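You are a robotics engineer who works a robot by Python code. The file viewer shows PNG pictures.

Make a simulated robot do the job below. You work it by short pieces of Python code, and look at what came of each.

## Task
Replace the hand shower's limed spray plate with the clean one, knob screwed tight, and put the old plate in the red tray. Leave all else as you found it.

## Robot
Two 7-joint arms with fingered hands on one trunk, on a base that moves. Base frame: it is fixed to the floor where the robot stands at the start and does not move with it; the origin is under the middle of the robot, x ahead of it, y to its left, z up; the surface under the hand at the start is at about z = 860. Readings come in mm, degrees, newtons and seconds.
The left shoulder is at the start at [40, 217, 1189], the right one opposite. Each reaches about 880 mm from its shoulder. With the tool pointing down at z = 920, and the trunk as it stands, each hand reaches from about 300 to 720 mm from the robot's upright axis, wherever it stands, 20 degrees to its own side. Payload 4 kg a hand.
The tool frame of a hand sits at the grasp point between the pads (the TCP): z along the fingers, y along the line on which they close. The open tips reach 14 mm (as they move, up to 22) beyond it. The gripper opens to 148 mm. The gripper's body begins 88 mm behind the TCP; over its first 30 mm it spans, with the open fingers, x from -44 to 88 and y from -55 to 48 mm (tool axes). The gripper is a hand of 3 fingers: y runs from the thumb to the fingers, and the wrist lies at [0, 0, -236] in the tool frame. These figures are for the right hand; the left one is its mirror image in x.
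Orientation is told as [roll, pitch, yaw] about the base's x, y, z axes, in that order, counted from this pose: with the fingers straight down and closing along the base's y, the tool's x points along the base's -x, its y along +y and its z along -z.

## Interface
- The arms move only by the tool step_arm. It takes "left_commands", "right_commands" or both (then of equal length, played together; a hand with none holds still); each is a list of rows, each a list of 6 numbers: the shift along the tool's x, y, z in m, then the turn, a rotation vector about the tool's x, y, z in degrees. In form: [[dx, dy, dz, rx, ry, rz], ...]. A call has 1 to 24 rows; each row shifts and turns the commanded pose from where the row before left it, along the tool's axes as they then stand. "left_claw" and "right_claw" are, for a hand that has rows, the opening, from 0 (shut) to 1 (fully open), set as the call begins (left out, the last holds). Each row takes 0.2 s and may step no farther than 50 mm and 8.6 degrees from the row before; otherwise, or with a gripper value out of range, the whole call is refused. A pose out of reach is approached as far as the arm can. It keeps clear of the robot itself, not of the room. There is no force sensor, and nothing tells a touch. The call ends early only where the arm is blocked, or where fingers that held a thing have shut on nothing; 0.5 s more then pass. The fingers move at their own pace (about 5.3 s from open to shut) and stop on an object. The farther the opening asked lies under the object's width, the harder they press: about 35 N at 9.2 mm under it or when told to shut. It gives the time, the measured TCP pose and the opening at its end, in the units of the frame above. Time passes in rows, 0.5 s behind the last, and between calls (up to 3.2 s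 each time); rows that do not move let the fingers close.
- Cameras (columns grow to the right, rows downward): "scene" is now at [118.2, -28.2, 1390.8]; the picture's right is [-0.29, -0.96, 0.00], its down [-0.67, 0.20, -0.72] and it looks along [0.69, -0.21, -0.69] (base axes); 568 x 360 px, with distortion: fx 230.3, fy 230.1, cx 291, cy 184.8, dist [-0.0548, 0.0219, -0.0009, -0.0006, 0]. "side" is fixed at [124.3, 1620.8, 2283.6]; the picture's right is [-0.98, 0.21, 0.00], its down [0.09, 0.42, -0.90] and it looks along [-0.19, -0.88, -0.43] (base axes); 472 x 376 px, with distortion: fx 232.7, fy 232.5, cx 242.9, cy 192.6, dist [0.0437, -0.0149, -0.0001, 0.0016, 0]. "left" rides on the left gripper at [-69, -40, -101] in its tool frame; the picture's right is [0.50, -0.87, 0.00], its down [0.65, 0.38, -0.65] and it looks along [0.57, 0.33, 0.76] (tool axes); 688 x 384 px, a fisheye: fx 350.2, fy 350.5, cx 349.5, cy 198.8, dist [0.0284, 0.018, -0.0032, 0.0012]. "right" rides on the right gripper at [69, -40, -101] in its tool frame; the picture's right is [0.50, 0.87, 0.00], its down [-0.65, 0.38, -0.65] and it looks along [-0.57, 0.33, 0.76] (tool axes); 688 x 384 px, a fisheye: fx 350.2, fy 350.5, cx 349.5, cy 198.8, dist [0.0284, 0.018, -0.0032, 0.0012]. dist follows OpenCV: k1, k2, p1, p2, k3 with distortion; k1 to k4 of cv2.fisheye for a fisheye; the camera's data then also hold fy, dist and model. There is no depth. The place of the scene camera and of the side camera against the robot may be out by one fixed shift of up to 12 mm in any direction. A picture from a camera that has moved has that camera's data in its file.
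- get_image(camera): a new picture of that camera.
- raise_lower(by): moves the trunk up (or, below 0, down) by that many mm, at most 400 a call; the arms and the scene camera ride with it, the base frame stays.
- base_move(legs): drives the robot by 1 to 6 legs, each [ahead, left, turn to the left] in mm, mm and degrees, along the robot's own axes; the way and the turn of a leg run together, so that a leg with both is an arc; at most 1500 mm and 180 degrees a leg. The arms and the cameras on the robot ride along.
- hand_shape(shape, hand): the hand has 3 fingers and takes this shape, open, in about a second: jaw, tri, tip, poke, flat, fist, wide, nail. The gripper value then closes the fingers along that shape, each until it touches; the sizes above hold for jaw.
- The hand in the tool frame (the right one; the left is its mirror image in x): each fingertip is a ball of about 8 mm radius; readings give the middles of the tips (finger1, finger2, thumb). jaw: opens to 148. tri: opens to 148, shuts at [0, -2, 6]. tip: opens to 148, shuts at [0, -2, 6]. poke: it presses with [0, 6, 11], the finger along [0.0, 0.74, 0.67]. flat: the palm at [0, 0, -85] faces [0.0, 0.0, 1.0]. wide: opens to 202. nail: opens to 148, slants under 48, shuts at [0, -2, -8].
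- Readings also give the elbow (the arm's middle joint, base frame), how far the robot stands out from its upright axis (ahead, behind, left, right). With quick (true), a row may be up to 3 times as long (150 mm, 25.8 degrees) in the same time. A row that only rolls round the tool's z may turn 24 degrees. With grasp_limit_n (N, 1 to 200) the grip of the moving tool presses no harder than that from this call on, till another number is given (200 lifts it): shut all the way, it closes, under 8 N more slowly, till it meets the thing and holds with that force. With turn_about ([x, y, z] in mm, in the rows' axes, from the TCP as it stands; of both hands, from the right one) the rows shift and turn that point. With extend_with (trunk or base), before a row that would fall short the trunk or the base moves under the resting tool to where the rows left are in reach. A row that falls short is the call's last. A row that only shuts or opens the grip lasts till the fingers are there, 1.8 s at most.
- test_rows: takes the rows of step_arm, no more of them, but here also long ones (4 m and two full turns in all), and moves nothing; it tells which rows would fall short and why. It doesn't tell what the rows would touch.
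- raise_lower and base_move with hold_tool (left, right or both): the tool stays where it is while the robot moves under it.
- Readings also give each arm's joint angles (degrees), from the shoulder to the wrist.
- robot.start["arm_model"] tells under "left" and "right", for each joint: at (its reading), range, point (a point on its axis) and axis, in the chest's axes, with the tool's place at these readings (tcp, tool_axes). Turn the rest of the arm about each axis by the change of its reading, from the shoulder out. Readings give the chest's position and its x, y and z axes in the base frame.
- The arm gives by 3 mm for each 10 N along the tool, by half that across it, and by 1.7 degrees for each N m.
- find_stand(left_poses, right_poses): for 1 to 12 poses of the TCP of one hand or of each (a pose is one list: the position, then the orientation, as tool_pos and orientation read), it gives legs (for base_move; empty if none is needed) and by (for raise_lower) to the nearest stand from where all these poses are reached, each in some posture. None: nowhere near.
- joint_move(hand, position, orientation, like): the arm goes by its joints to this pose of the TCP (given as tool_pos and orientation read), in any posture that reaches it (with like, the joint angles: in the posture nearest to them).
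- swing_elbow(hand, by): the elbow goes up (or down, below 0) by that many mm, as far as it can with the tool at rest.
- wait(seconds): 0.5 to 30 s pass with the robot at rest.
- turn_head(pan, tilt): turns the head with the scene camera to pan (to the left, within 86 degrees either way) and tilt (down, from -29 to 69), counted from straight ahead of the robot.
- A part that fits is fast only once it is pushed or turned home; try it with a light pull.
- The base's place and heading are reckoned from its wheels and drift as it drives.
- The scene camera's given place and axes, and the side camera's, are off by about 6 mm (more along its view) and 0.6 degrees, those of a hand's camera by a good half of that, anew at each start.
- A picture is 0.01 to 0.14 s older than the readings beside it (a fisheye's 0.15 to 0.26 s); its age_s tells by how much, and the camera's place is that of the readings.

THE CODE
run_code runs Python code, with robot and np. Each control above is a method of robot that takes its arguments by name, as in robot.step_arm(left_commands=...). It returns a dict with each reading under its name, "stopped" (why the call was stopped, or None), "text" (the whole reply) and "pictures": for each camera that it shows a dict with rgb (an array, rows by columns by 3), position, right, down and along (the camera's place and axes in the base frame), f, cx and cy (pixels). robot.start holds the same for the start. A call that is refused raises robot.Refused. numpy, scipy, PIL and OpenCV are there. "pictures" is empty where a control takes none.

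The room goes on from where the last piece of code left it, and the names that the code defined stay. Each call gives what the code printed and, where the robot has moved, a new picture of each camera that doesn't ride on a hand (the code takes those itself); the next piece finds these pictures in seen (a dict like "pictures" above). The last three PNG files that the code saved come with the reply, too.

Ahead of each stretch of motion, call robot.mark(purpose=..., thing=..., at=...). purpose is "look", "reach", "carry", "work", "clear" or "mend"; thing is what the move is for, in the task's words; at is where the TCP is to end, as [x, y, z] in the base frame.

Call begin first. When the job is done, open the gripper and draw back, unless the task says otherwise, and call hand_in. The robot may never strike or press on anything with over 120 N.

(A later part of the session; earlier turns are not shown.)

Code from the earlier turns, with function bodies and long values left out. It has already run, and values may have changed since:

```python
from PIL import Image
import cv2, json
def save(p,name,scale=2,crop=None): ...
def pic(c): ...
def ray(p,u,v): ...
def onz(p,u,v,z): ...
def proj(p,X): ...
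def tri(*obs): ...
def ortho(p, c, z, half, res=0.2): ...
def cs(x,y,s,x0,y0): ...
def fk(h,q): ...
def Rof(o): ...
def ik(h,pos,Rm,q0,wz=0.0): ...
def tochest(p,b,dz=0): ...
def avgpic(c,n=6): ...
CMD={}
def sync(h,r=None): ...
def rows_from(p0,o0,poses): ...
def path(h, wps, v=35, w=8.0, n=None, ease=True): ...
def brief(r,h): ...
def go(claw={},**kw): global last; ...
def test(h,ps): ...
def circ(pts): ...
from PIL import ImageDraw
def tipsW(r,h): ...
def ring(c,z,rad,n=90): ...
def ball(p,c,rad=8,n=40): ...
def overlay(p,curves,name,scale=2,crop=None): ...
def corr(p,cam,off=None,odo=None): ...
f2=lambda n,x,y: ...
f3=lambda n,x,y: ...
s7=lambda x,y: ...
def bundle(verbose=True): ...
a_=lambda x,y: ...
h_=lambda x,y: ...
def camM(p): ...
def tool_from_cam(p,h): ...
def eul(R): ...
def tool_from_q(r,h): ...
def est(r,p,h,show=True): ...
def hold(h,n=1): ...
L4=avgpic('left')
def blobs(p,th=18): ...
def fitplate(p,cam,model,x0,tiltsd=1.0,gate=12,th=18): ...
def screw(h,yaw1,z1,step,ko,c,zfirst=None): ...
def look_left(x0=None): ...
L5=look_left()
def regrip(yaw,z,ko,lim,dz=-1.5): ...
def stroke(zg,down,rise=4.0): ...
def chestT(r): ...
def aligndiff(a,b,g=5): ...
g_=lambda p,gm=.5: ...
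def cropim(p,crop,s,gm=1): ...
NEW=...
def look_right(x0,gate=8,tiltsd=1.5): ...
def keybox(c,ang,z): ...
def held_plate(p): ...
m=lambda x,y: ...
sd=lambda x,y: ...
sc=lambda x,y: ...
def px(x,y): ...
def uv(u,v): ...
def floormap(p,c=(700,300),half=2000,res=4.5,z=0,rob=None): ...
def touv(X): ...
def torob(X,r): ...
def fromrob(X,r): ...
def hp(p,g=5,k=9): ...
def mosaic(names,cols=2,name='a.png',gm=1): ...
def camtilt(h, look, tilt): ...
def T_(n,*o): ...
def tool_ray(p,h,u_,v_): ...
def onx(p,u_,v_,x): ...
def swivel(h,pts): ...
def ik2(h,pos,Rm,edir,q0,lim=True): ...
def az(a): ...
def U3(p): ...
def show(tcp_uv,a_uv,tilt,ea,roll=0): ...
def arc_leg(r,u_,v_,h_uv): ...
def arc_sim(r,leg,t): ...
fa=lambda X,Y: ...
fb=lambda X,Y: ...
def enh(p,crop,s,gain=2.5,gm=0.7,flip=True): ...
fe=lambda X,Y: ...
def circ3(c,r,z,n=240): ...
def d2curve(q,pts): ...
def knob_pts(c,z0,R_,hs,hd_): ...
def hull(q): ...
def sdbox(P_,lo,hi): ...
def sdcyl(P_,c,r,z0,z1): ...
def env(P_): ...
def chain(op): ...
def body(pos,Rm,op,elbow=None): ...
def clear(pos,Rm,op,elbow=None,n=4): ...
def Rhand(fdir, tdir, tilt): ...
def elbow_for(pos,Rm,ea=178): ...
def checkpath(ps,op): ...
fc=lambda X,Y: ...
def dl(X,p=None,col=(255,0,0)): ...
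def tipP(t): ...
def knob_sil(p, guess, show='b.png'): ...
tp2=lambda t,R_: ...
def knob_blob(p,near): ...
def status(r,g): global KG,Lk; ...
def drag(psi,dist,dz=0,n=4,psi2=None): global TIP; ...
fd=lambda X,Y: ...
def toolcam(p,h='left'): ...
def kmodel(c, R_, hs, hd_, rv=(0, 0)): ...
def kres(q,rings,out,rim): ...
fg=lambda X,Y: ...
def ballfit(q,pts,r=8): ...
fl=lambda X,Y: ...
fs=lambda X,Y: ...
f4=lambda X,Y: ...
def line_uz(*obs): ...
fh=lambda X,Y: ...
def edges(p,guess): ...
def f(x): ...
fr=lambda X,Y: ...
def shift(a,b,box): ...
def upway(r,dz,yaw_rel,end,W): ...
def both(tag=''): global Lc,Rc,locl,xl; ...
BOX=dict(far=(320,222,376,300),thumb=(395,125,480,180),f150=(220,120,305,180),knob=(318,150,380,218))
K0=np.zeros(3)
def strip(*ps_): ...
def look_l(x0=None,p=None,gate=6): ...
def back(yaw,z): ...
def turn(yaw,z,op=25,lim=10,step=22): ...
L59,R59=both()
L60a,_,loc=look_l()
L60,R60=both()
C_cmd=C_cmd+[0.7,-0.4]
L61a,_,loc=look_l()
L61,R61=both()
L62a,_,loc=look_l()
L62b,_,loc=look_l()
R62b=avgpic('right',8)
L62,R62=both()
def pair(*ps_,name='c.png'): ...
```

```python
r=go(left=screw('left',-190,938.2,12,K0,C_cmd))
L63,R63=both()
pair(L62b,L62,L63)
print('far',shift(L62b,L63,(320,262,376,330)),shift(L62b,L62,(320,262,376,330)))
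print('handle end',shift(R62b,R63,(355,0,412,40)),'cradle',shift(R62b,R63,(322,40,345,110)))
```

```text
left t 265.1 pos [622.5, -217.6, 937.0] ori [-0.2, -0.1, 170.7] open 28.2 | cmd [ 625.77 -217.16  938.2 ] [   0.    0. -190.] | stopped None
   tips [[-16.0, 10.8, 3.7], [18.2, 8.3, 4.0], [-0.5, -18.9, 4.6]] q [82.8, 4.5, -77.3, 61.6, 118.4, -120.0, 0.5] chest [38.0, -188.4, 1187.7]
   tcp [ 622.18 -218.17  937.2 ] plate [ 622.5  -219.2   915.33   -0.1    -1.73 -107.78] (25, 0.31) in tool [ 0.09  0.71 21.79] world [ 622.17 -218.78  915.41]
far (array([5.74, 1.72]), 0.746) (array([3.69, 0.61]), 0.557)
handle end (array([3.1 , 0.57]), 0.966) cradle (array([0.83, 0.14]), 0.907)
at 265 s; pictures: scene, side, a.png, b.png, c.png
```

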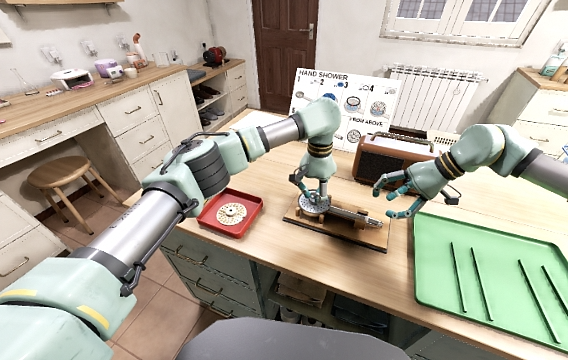

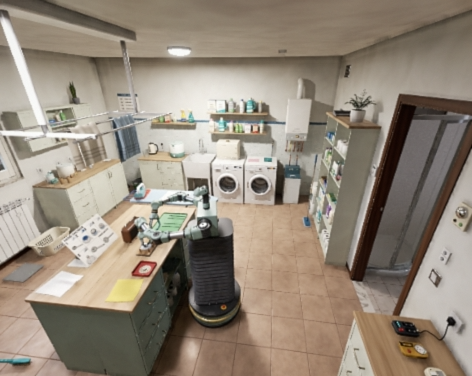

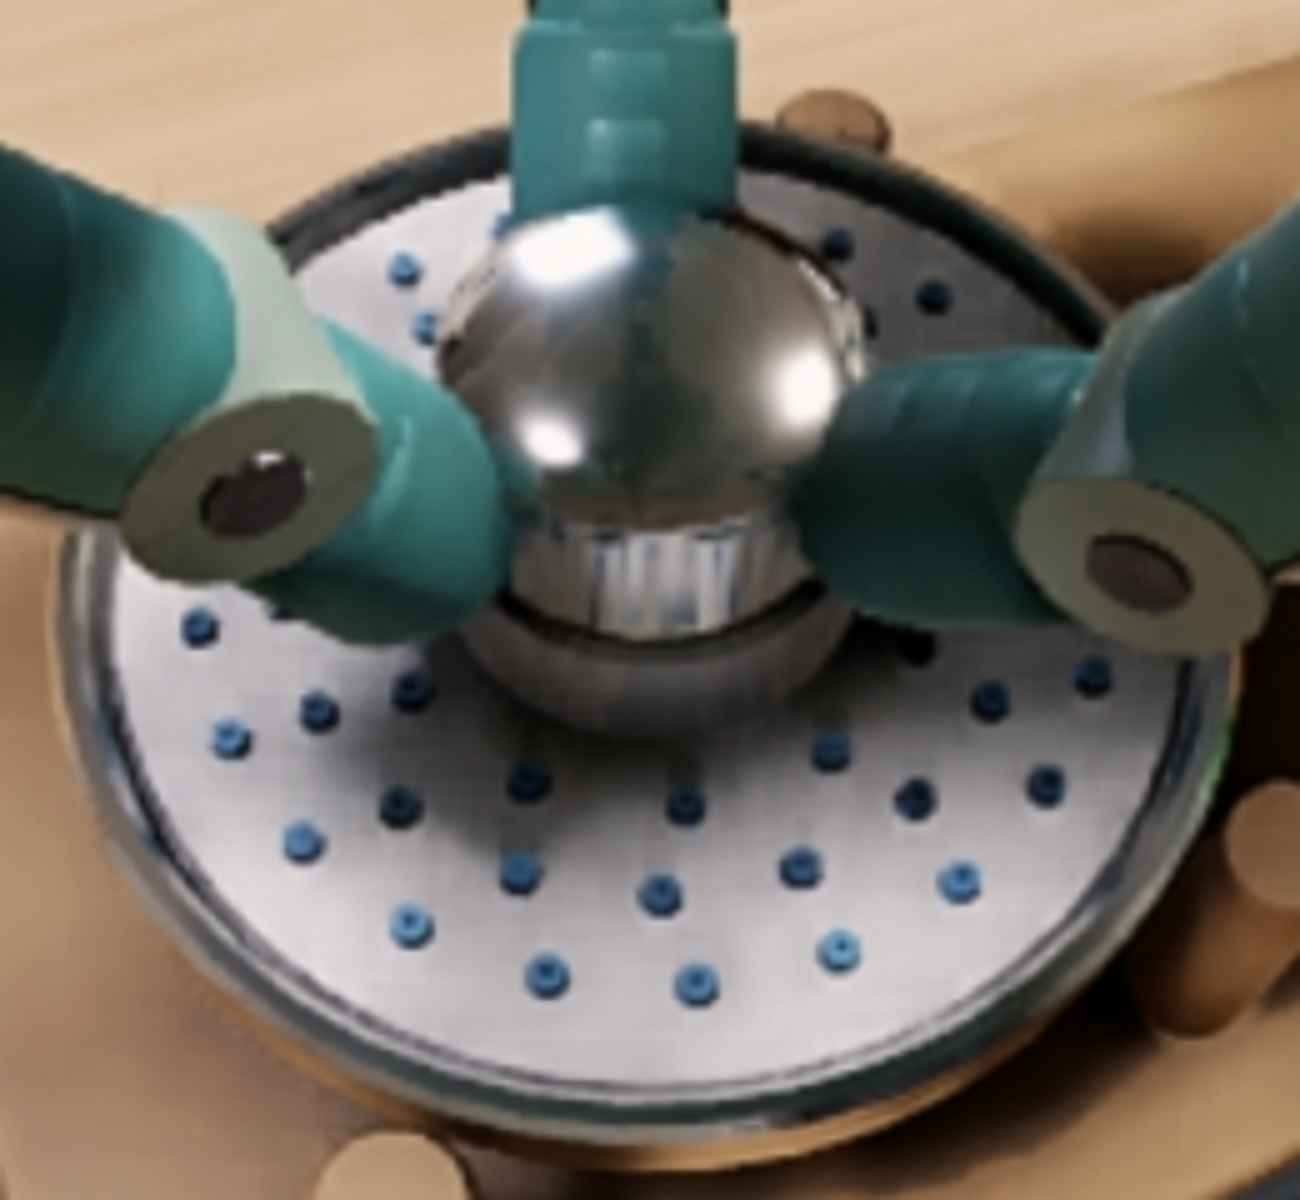

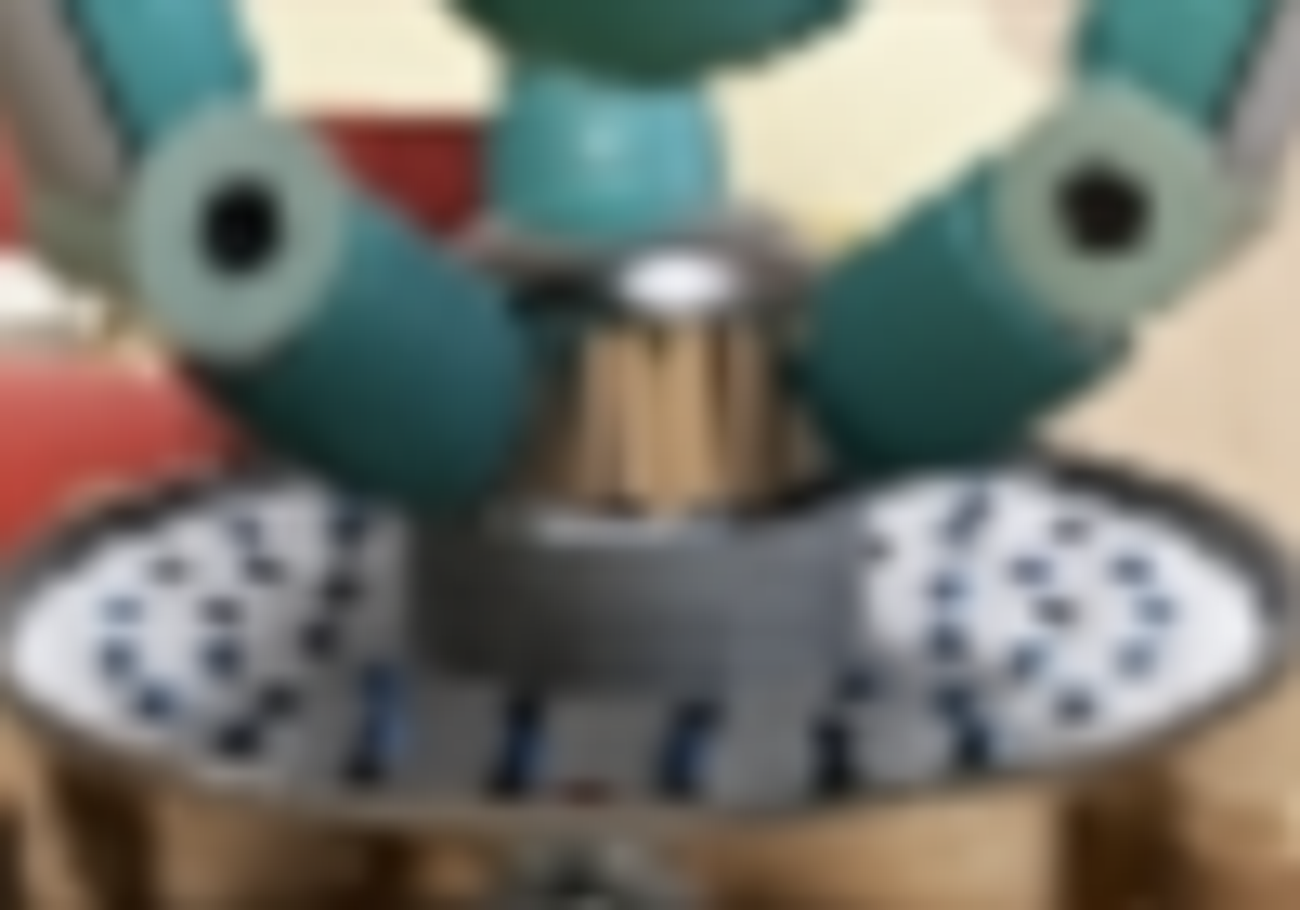

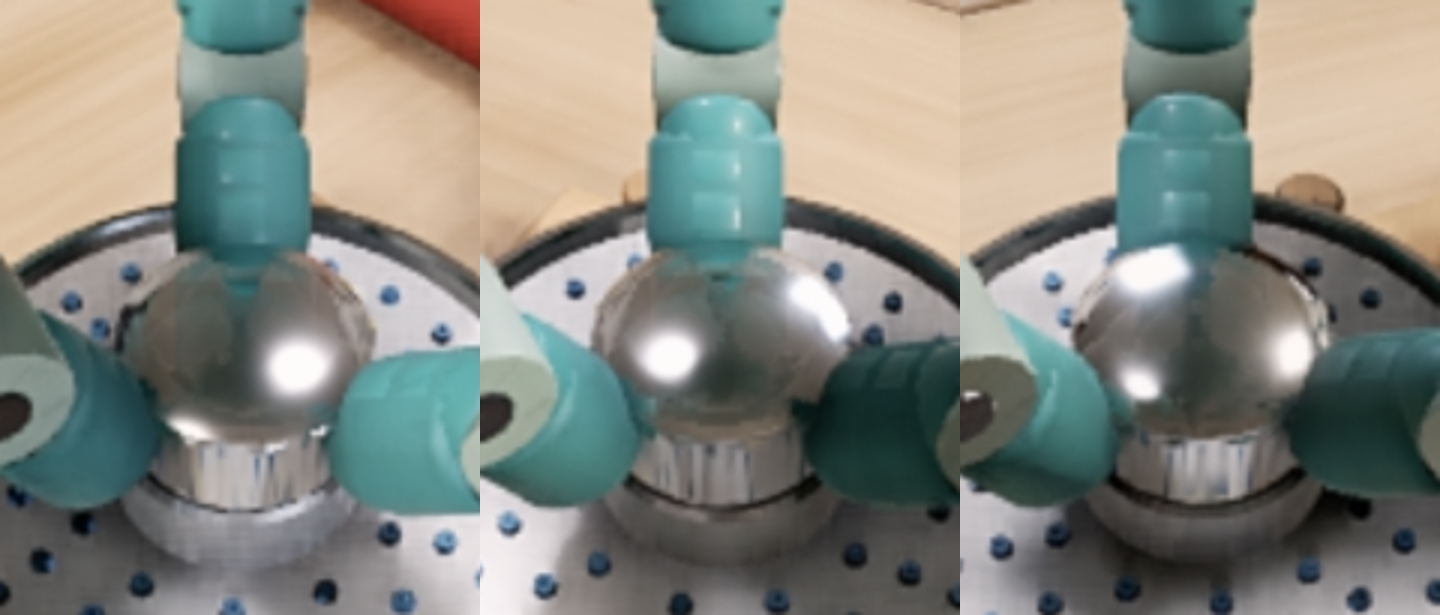

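```python
L63=avgpic('left',30)
def unwrap(p,z_rng=(-5,16),R_=15.2):
    q=toolcam(p);tc,Rc=tool_from_cam(p,'left');b=None
    for dz in(21.5,23,24.5,26):
        try: x,n,e_=fitplate(p,'left',NEW,[*(tc+Rc@[0,0,dz]),0,0,-107.3],tiltsd=1.0,gate=6,th=12)
        except Exception: continue
        if b is None or n>b[1]: b=(x,n,e_)
    loc=Rc.T@(b[0][:3]-tc)
    A=np.radians(np.linspace(210+55,210-55,1100));Z=np.linspace(z_rng[1],z_rng[0],190);AA,ZZ=np.meshgrid(A,Z)
    X=np.c_[loc[0]+R_*np.cos(AA).ravel(),loc[1]+R_*np.sin(AA).ravel(),loc[2]-11.5-ZZ.ravel()]
    u=proj(q,X).astype(np.float32);im=cv2.remap(p['rgb'],u[:,0].reshape(AA.shape),u[:,1].reshape(AA.shape),cv2.INTER_CUBIC)
    im=Image.fromarray(im);dr=ImageDraw.Draw(im)
    for k in range(50,1100,100): dr.line([(k,0),(k,6)],fill=(255,0,0))
    return np.array(im)
Image.fromarray(np.vstack([unwrap(p) for p in(L61a,L61,L62a,L62b,L62,L63)])).save('a.png')
Image.fromarray(np.vstack([enh(p,(308,115,388,165),9,1,1) for p in(L62b,L62,L63)])).save('b.png')
Image.fromarray(enh(R63,(0,0,688,384),2,1,1)).save('c.png')
```

```text
at 265 s; pictures: a.png, b.png, c.png
```

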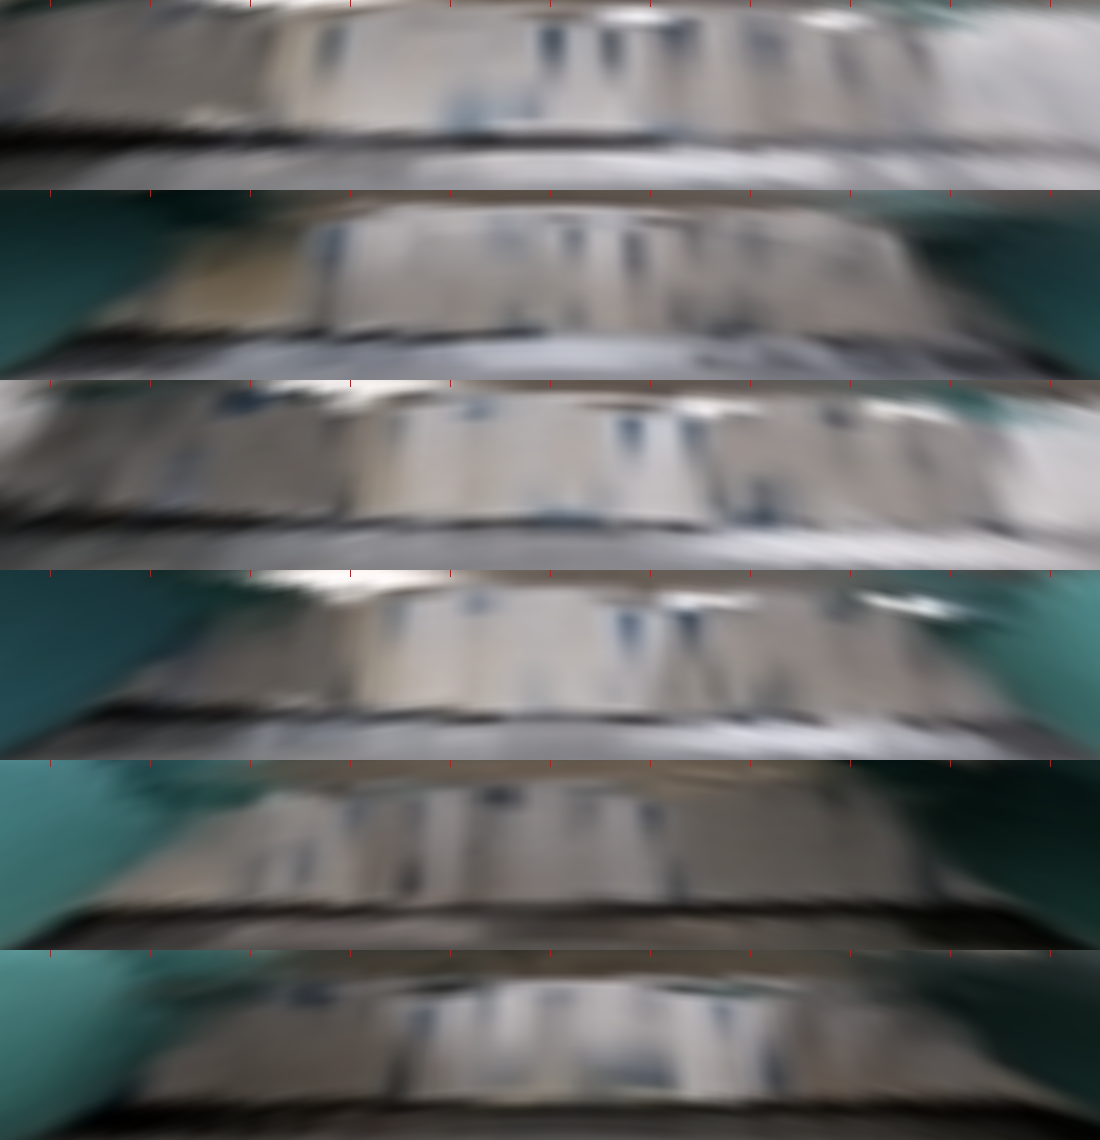

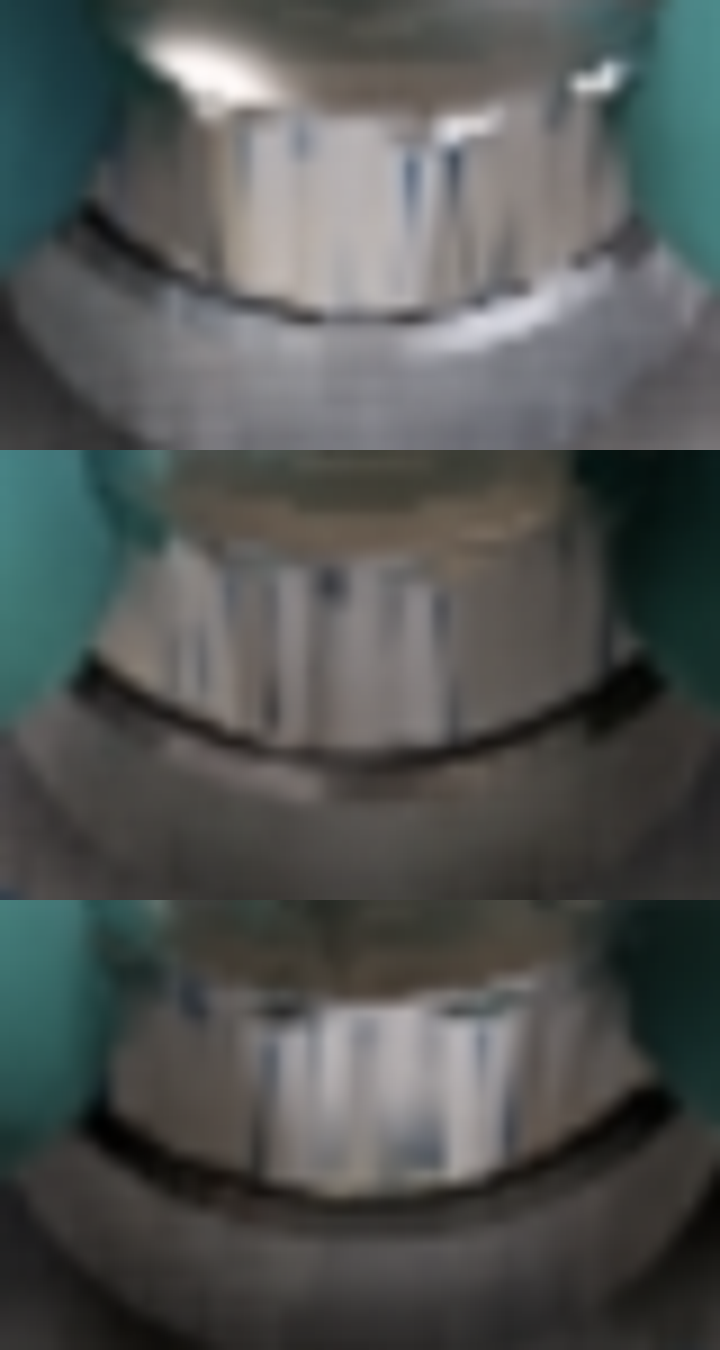

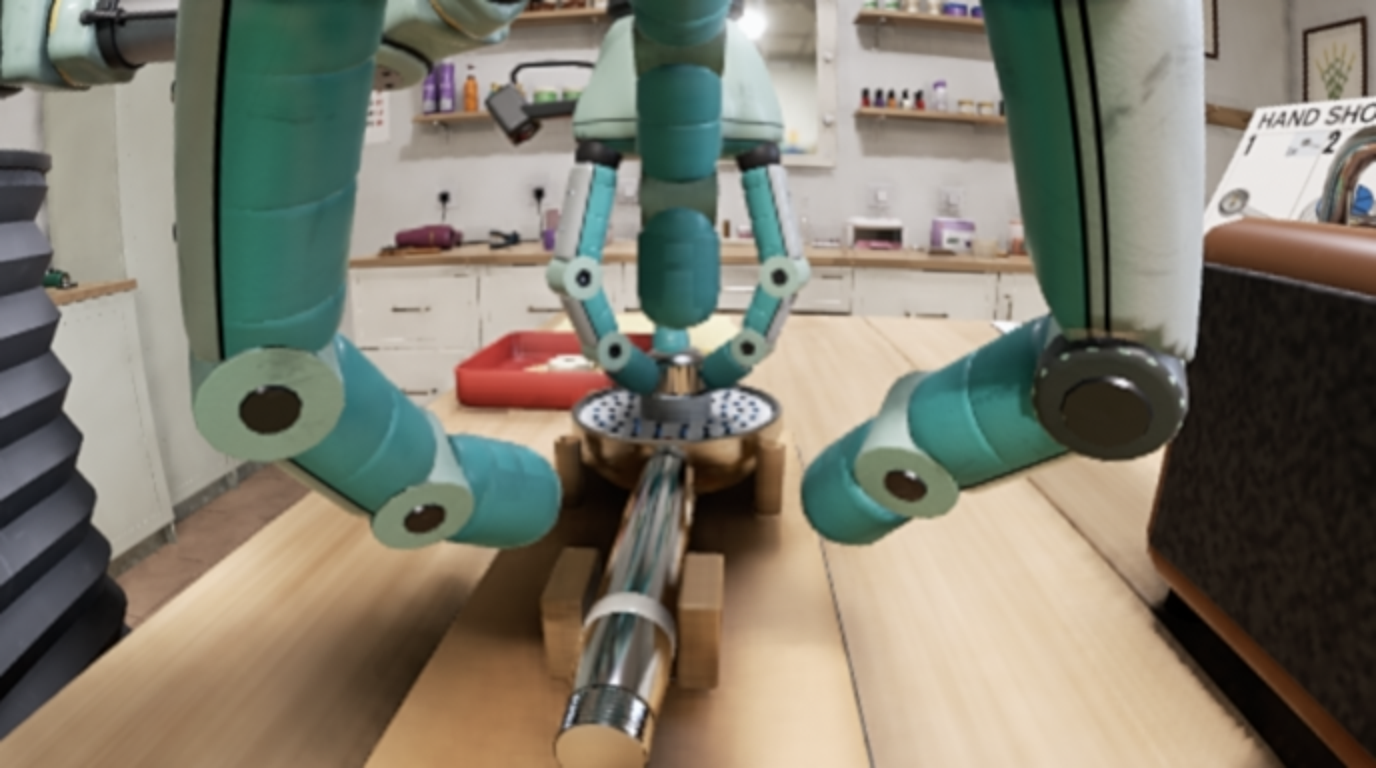

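```python
r=go(left=screw('left',-212,937.4,8,K0,C_cmd),grasp_limit_n=28)
L64,R64=both();L64=avgpic('left',24)
Image.fromarray(np.vstack([unwrap(p) for p in(L62,L63,L64)])).save('c.png')
print('far',shift(L63,L64,(320,262,376,330)))
print('handle end',shift(R62b,R64,(355,0,412,40)),'cradle',shift(R62b,R64,(322,40,345,110)))
```

```text
left t 266.5 pos [622.7, -217.9, 936.5] ori [-0.3, -0.1, 148.9] open 28.2 | cmd [ 625.77 -217.16  937.4 ] [   0.    0. -212.] | stopped None
   tips [[-14.5, 12.0, 3.6], [18.9, 6.8, 3.8], [-0.5, -18.9, 4.6]] q [81.2, 4.1, -74.0, 61.5, 116.9, -122.9, -19.9] chest [37.8, -188.2, 1187.7]
   tcp [ 622.26 -218.07  937.05] plate [ 621.82 -219.42  916.05    0.34   -0.65 -107.58] (26, 0.35) in tool [ 0.53  0.92 21.7 ] world [ 622.32 -219.02  915.34]
far (array([2.57, 0.01]), 0.727)
handle end (array([ 3.42, -0.41]), 0.936) cradle (array([ 0.88, -0.02]), 0.91)
at 266 s; pictures: scene, side, a.png, b.png, c.png
```

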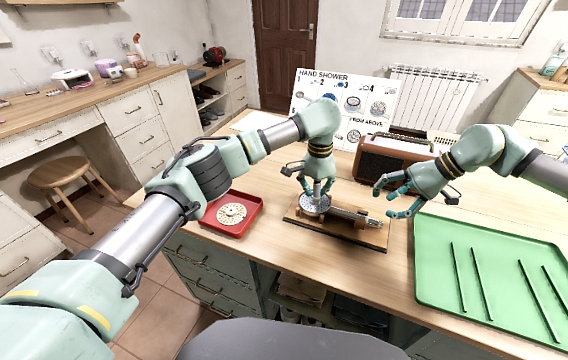

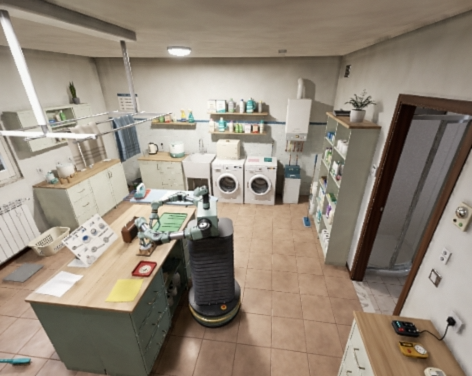

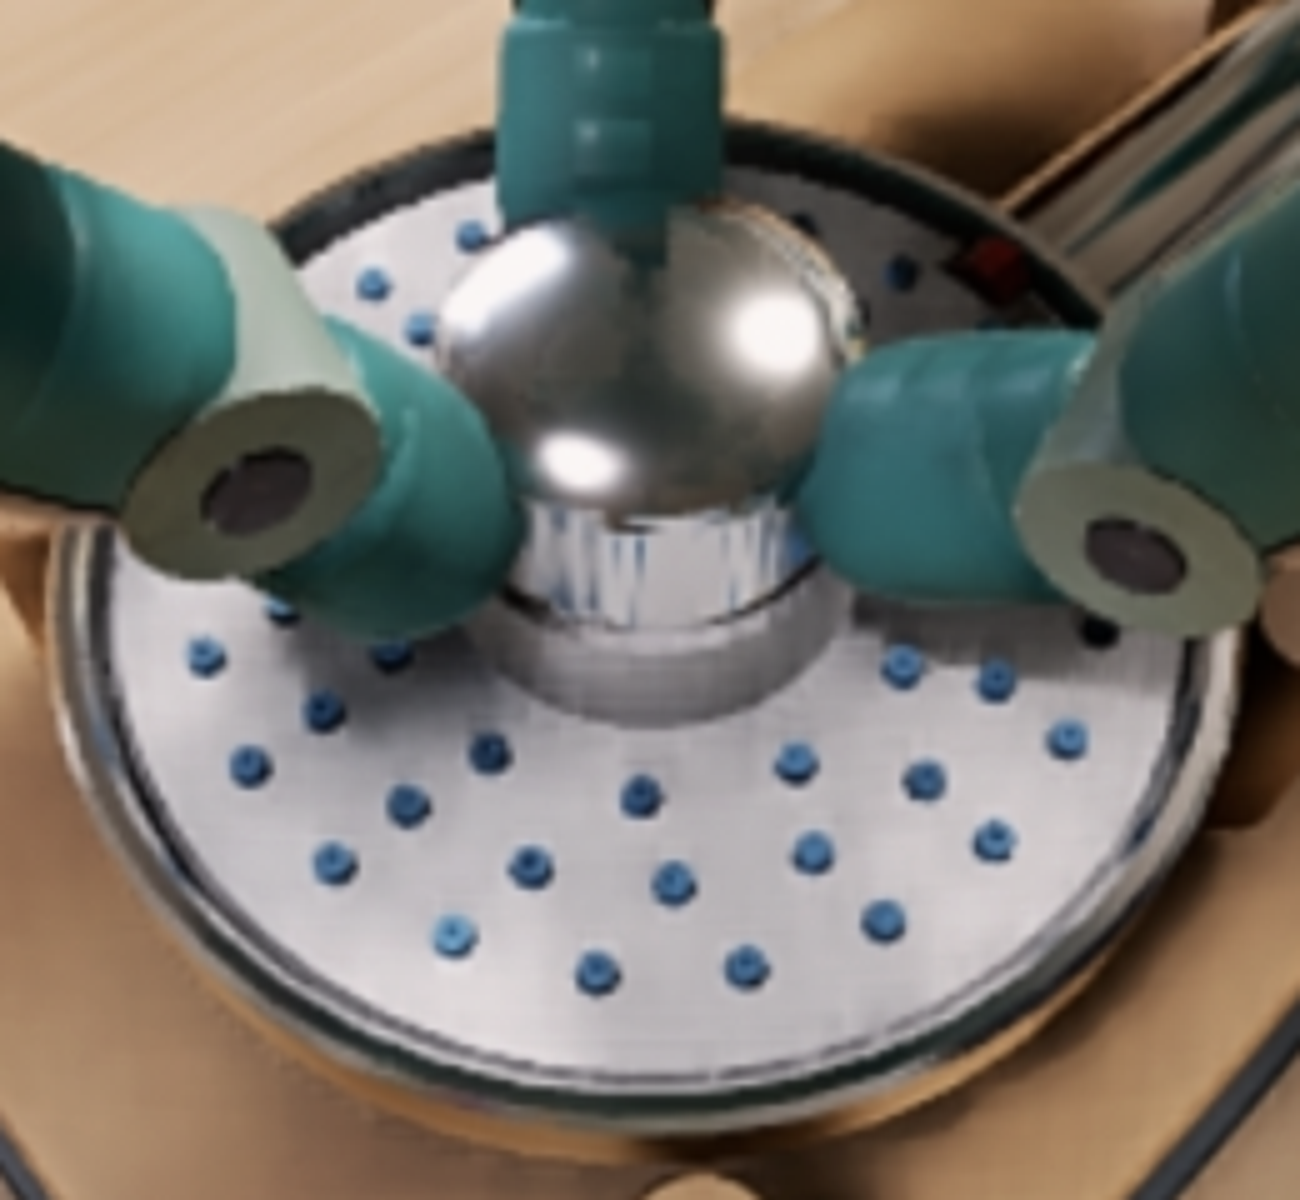

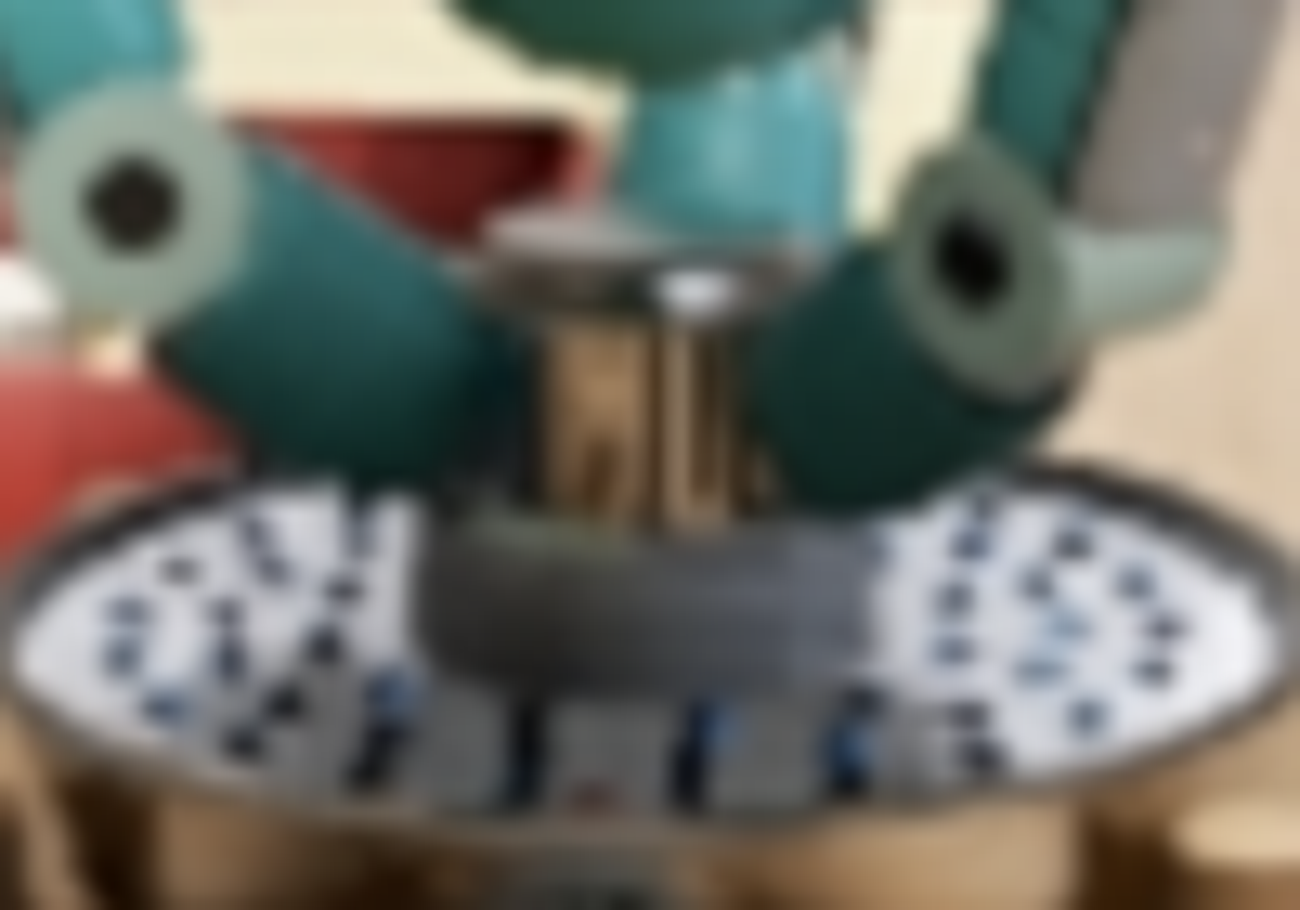

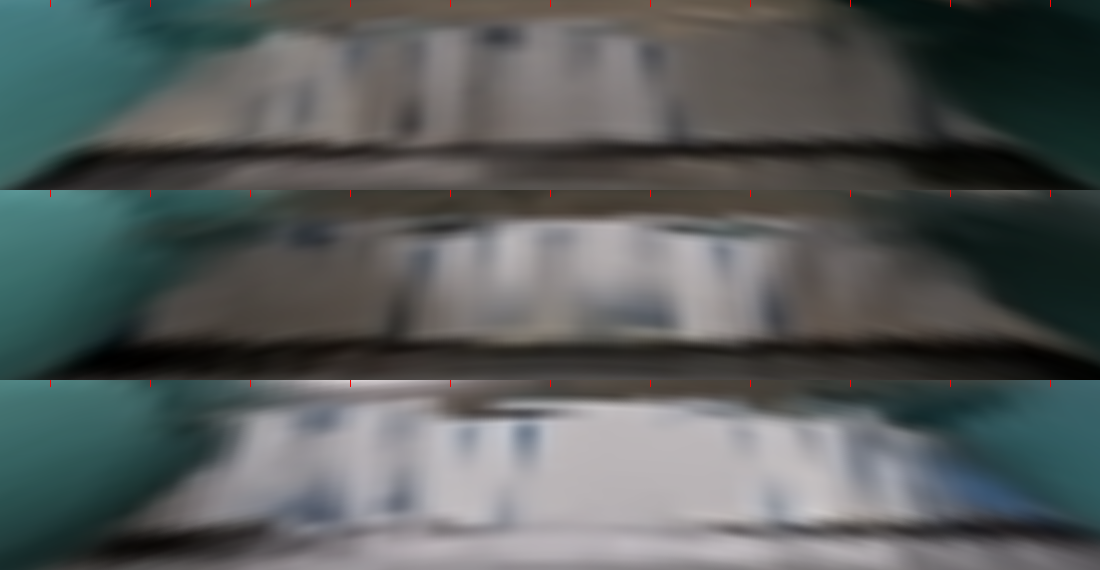

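```python
r=go(left=screw('left',-232,937.3,8,K0,C_cmd))
L65,R65=both();L65=avgpic('left',24)
Image.fromarray(np.vstack([unwrap(p) for p in(L63,L64,L65)])).save('c.png')
pair(L5,L64,L65,name='b.png')
print('handle end',shift(R62b,R65,(355,0,412,40)),'cradle',shift(R62b,R65,(322,40,345,110)))
```

```text
left t 268.0 pos [622.6, -221.2, 938.1] ori [-0.3, -0.1, 128.6] open 28.3 | cmd [ 625.77 -217.16  937.3 ] [   0.    0. -232.] | stopped None
   tips [[-18.4, 14.0, 5.4], [14.2, 4.6, 2.4], [-0.5, -18.0, 3.8]] q [79.9, 3.5, -71.1, 61.6, 115.9, -125.8, -38.8] chest [37.9, -189.3, 1186.6]
   tcp [ 621.68 -221.05  937.37] plate [ 618.64 -219.31  916.45   -1.53   -4.74 -107.69] (27, 0.39) in tool [-2.93  0.5  21.16] world [ 619.57 -218.94  916.21]
handle end (array([2.9 , 2.39]), 0.977) cradle (array([0.65, 1.03]), 0.919)
at 268 s; pictures: scene, side, a.png, c.png, b.png
```

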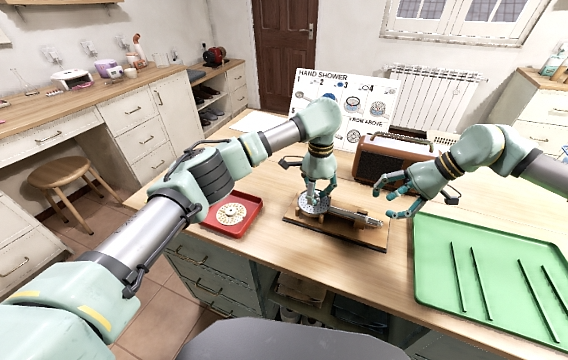

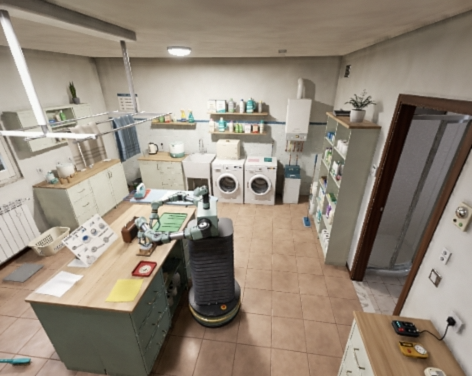

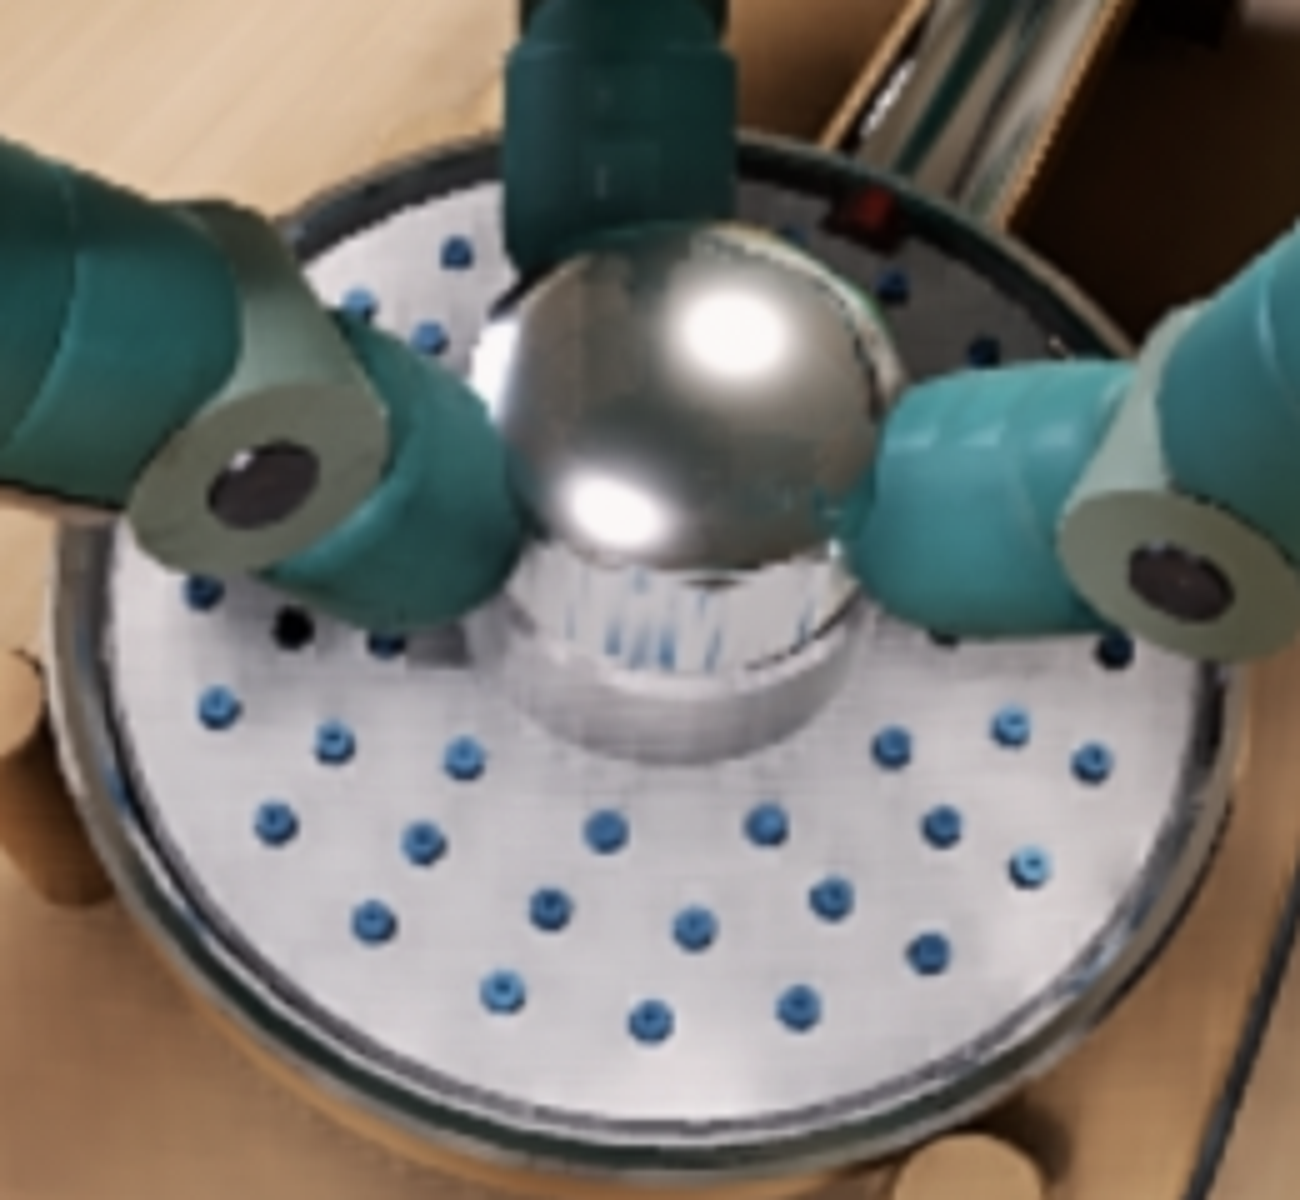

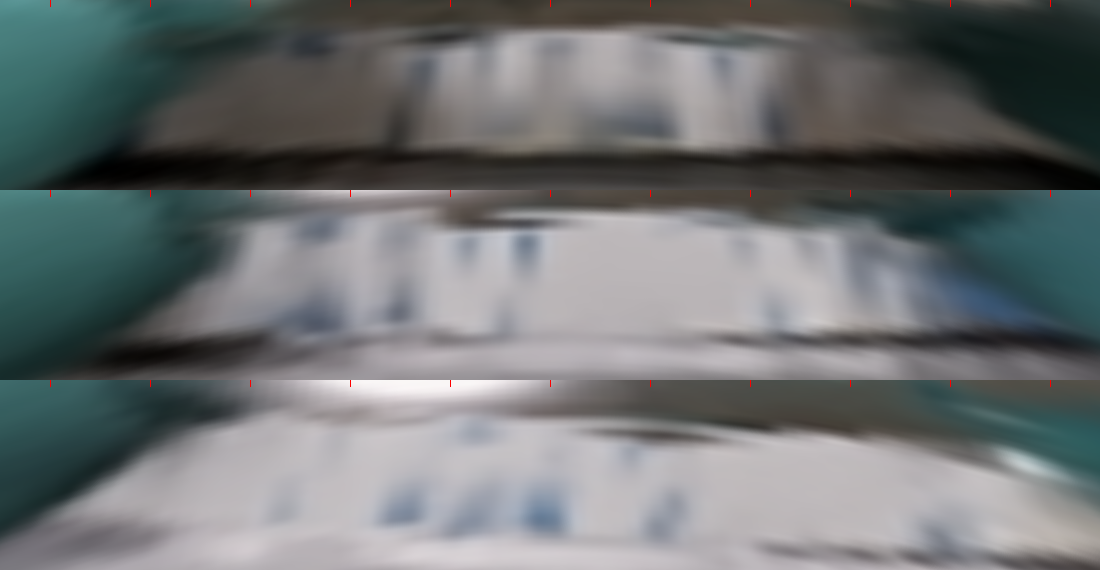

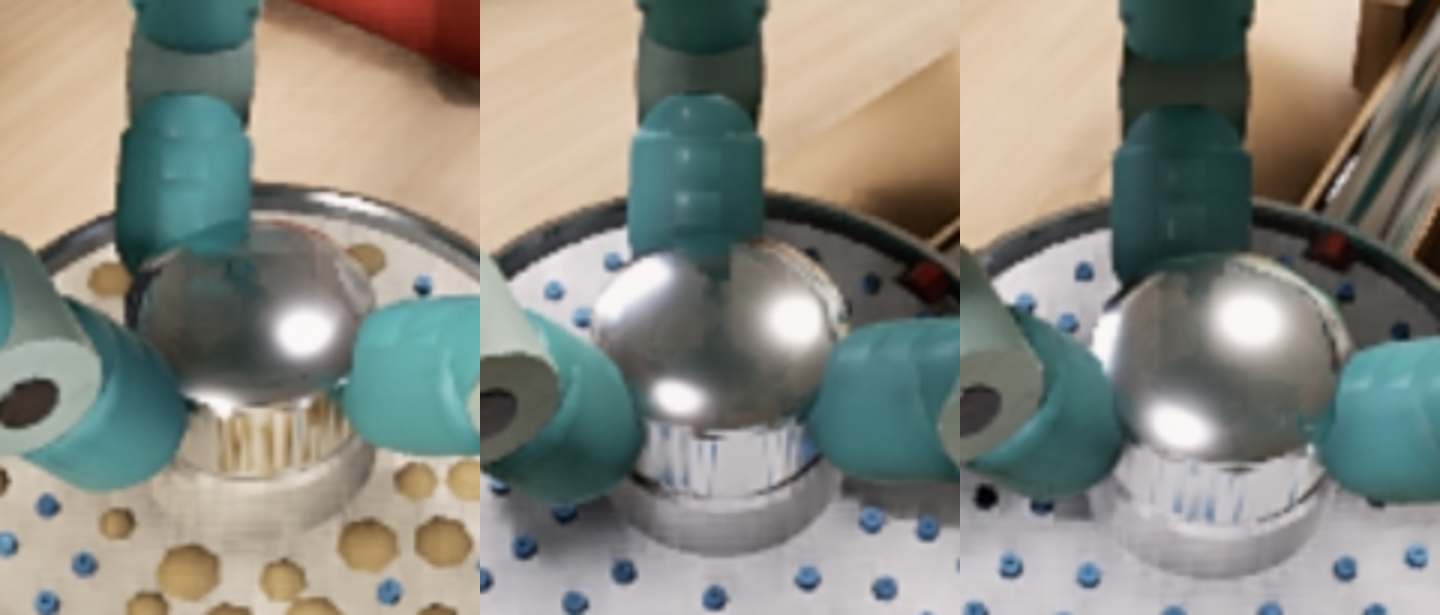

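```python
p,o=CMD['left']
ps=[(p,o),(p,o)]+screw('left',-205,940.6,9,K0,C_cmd)
try:
    r=go(left=ps,claw={'left':0.29})
except robot.Refused as e: print(e)
L66,R66=both();L66=avgpic('left',24)
Image.fromarray(np.vstack([unwrap(p) for p in(L64,L65,L66)])).save('c.png')
print('handle end',shift(R62b,R66,(355,0,412,40)),'cradle',shift(R62b,R66,(322,40,345,110)))
```

```text
left t 270.6 pos [621.4, -218.6, 939.9] ori [-0.3, -0.2, 154.8] open 44.0 | cmd [ 625.77 -217.16  940.6 ] [   0.    0. -205.] | stopped None
   tips [[-24.7, 15.2, 6.1], [26.7, 14.9, 5.2], [0.3, -29.4, 5.9]] q [82.2, 4.3, -75.4, 61.6, 118.1, -122.1, -14.3] chest [38.0, -187.9, 1187.8]
   tcp [ 621.34 -217.98  940.08] plate [ 620.42 -217.77  914.76   -0.24   -0.12 -105.97] (26, 0.35) in tool [-0.32  0.21 25.02] world [ 620.97 -217.88  915.06]
handle end (array([-0.14,  1.26]), 0.985) cradle (array([0.99, 0.32]), 0.891)
at 271 s; pictures: scene, side, a.png, b.png, c.png
```

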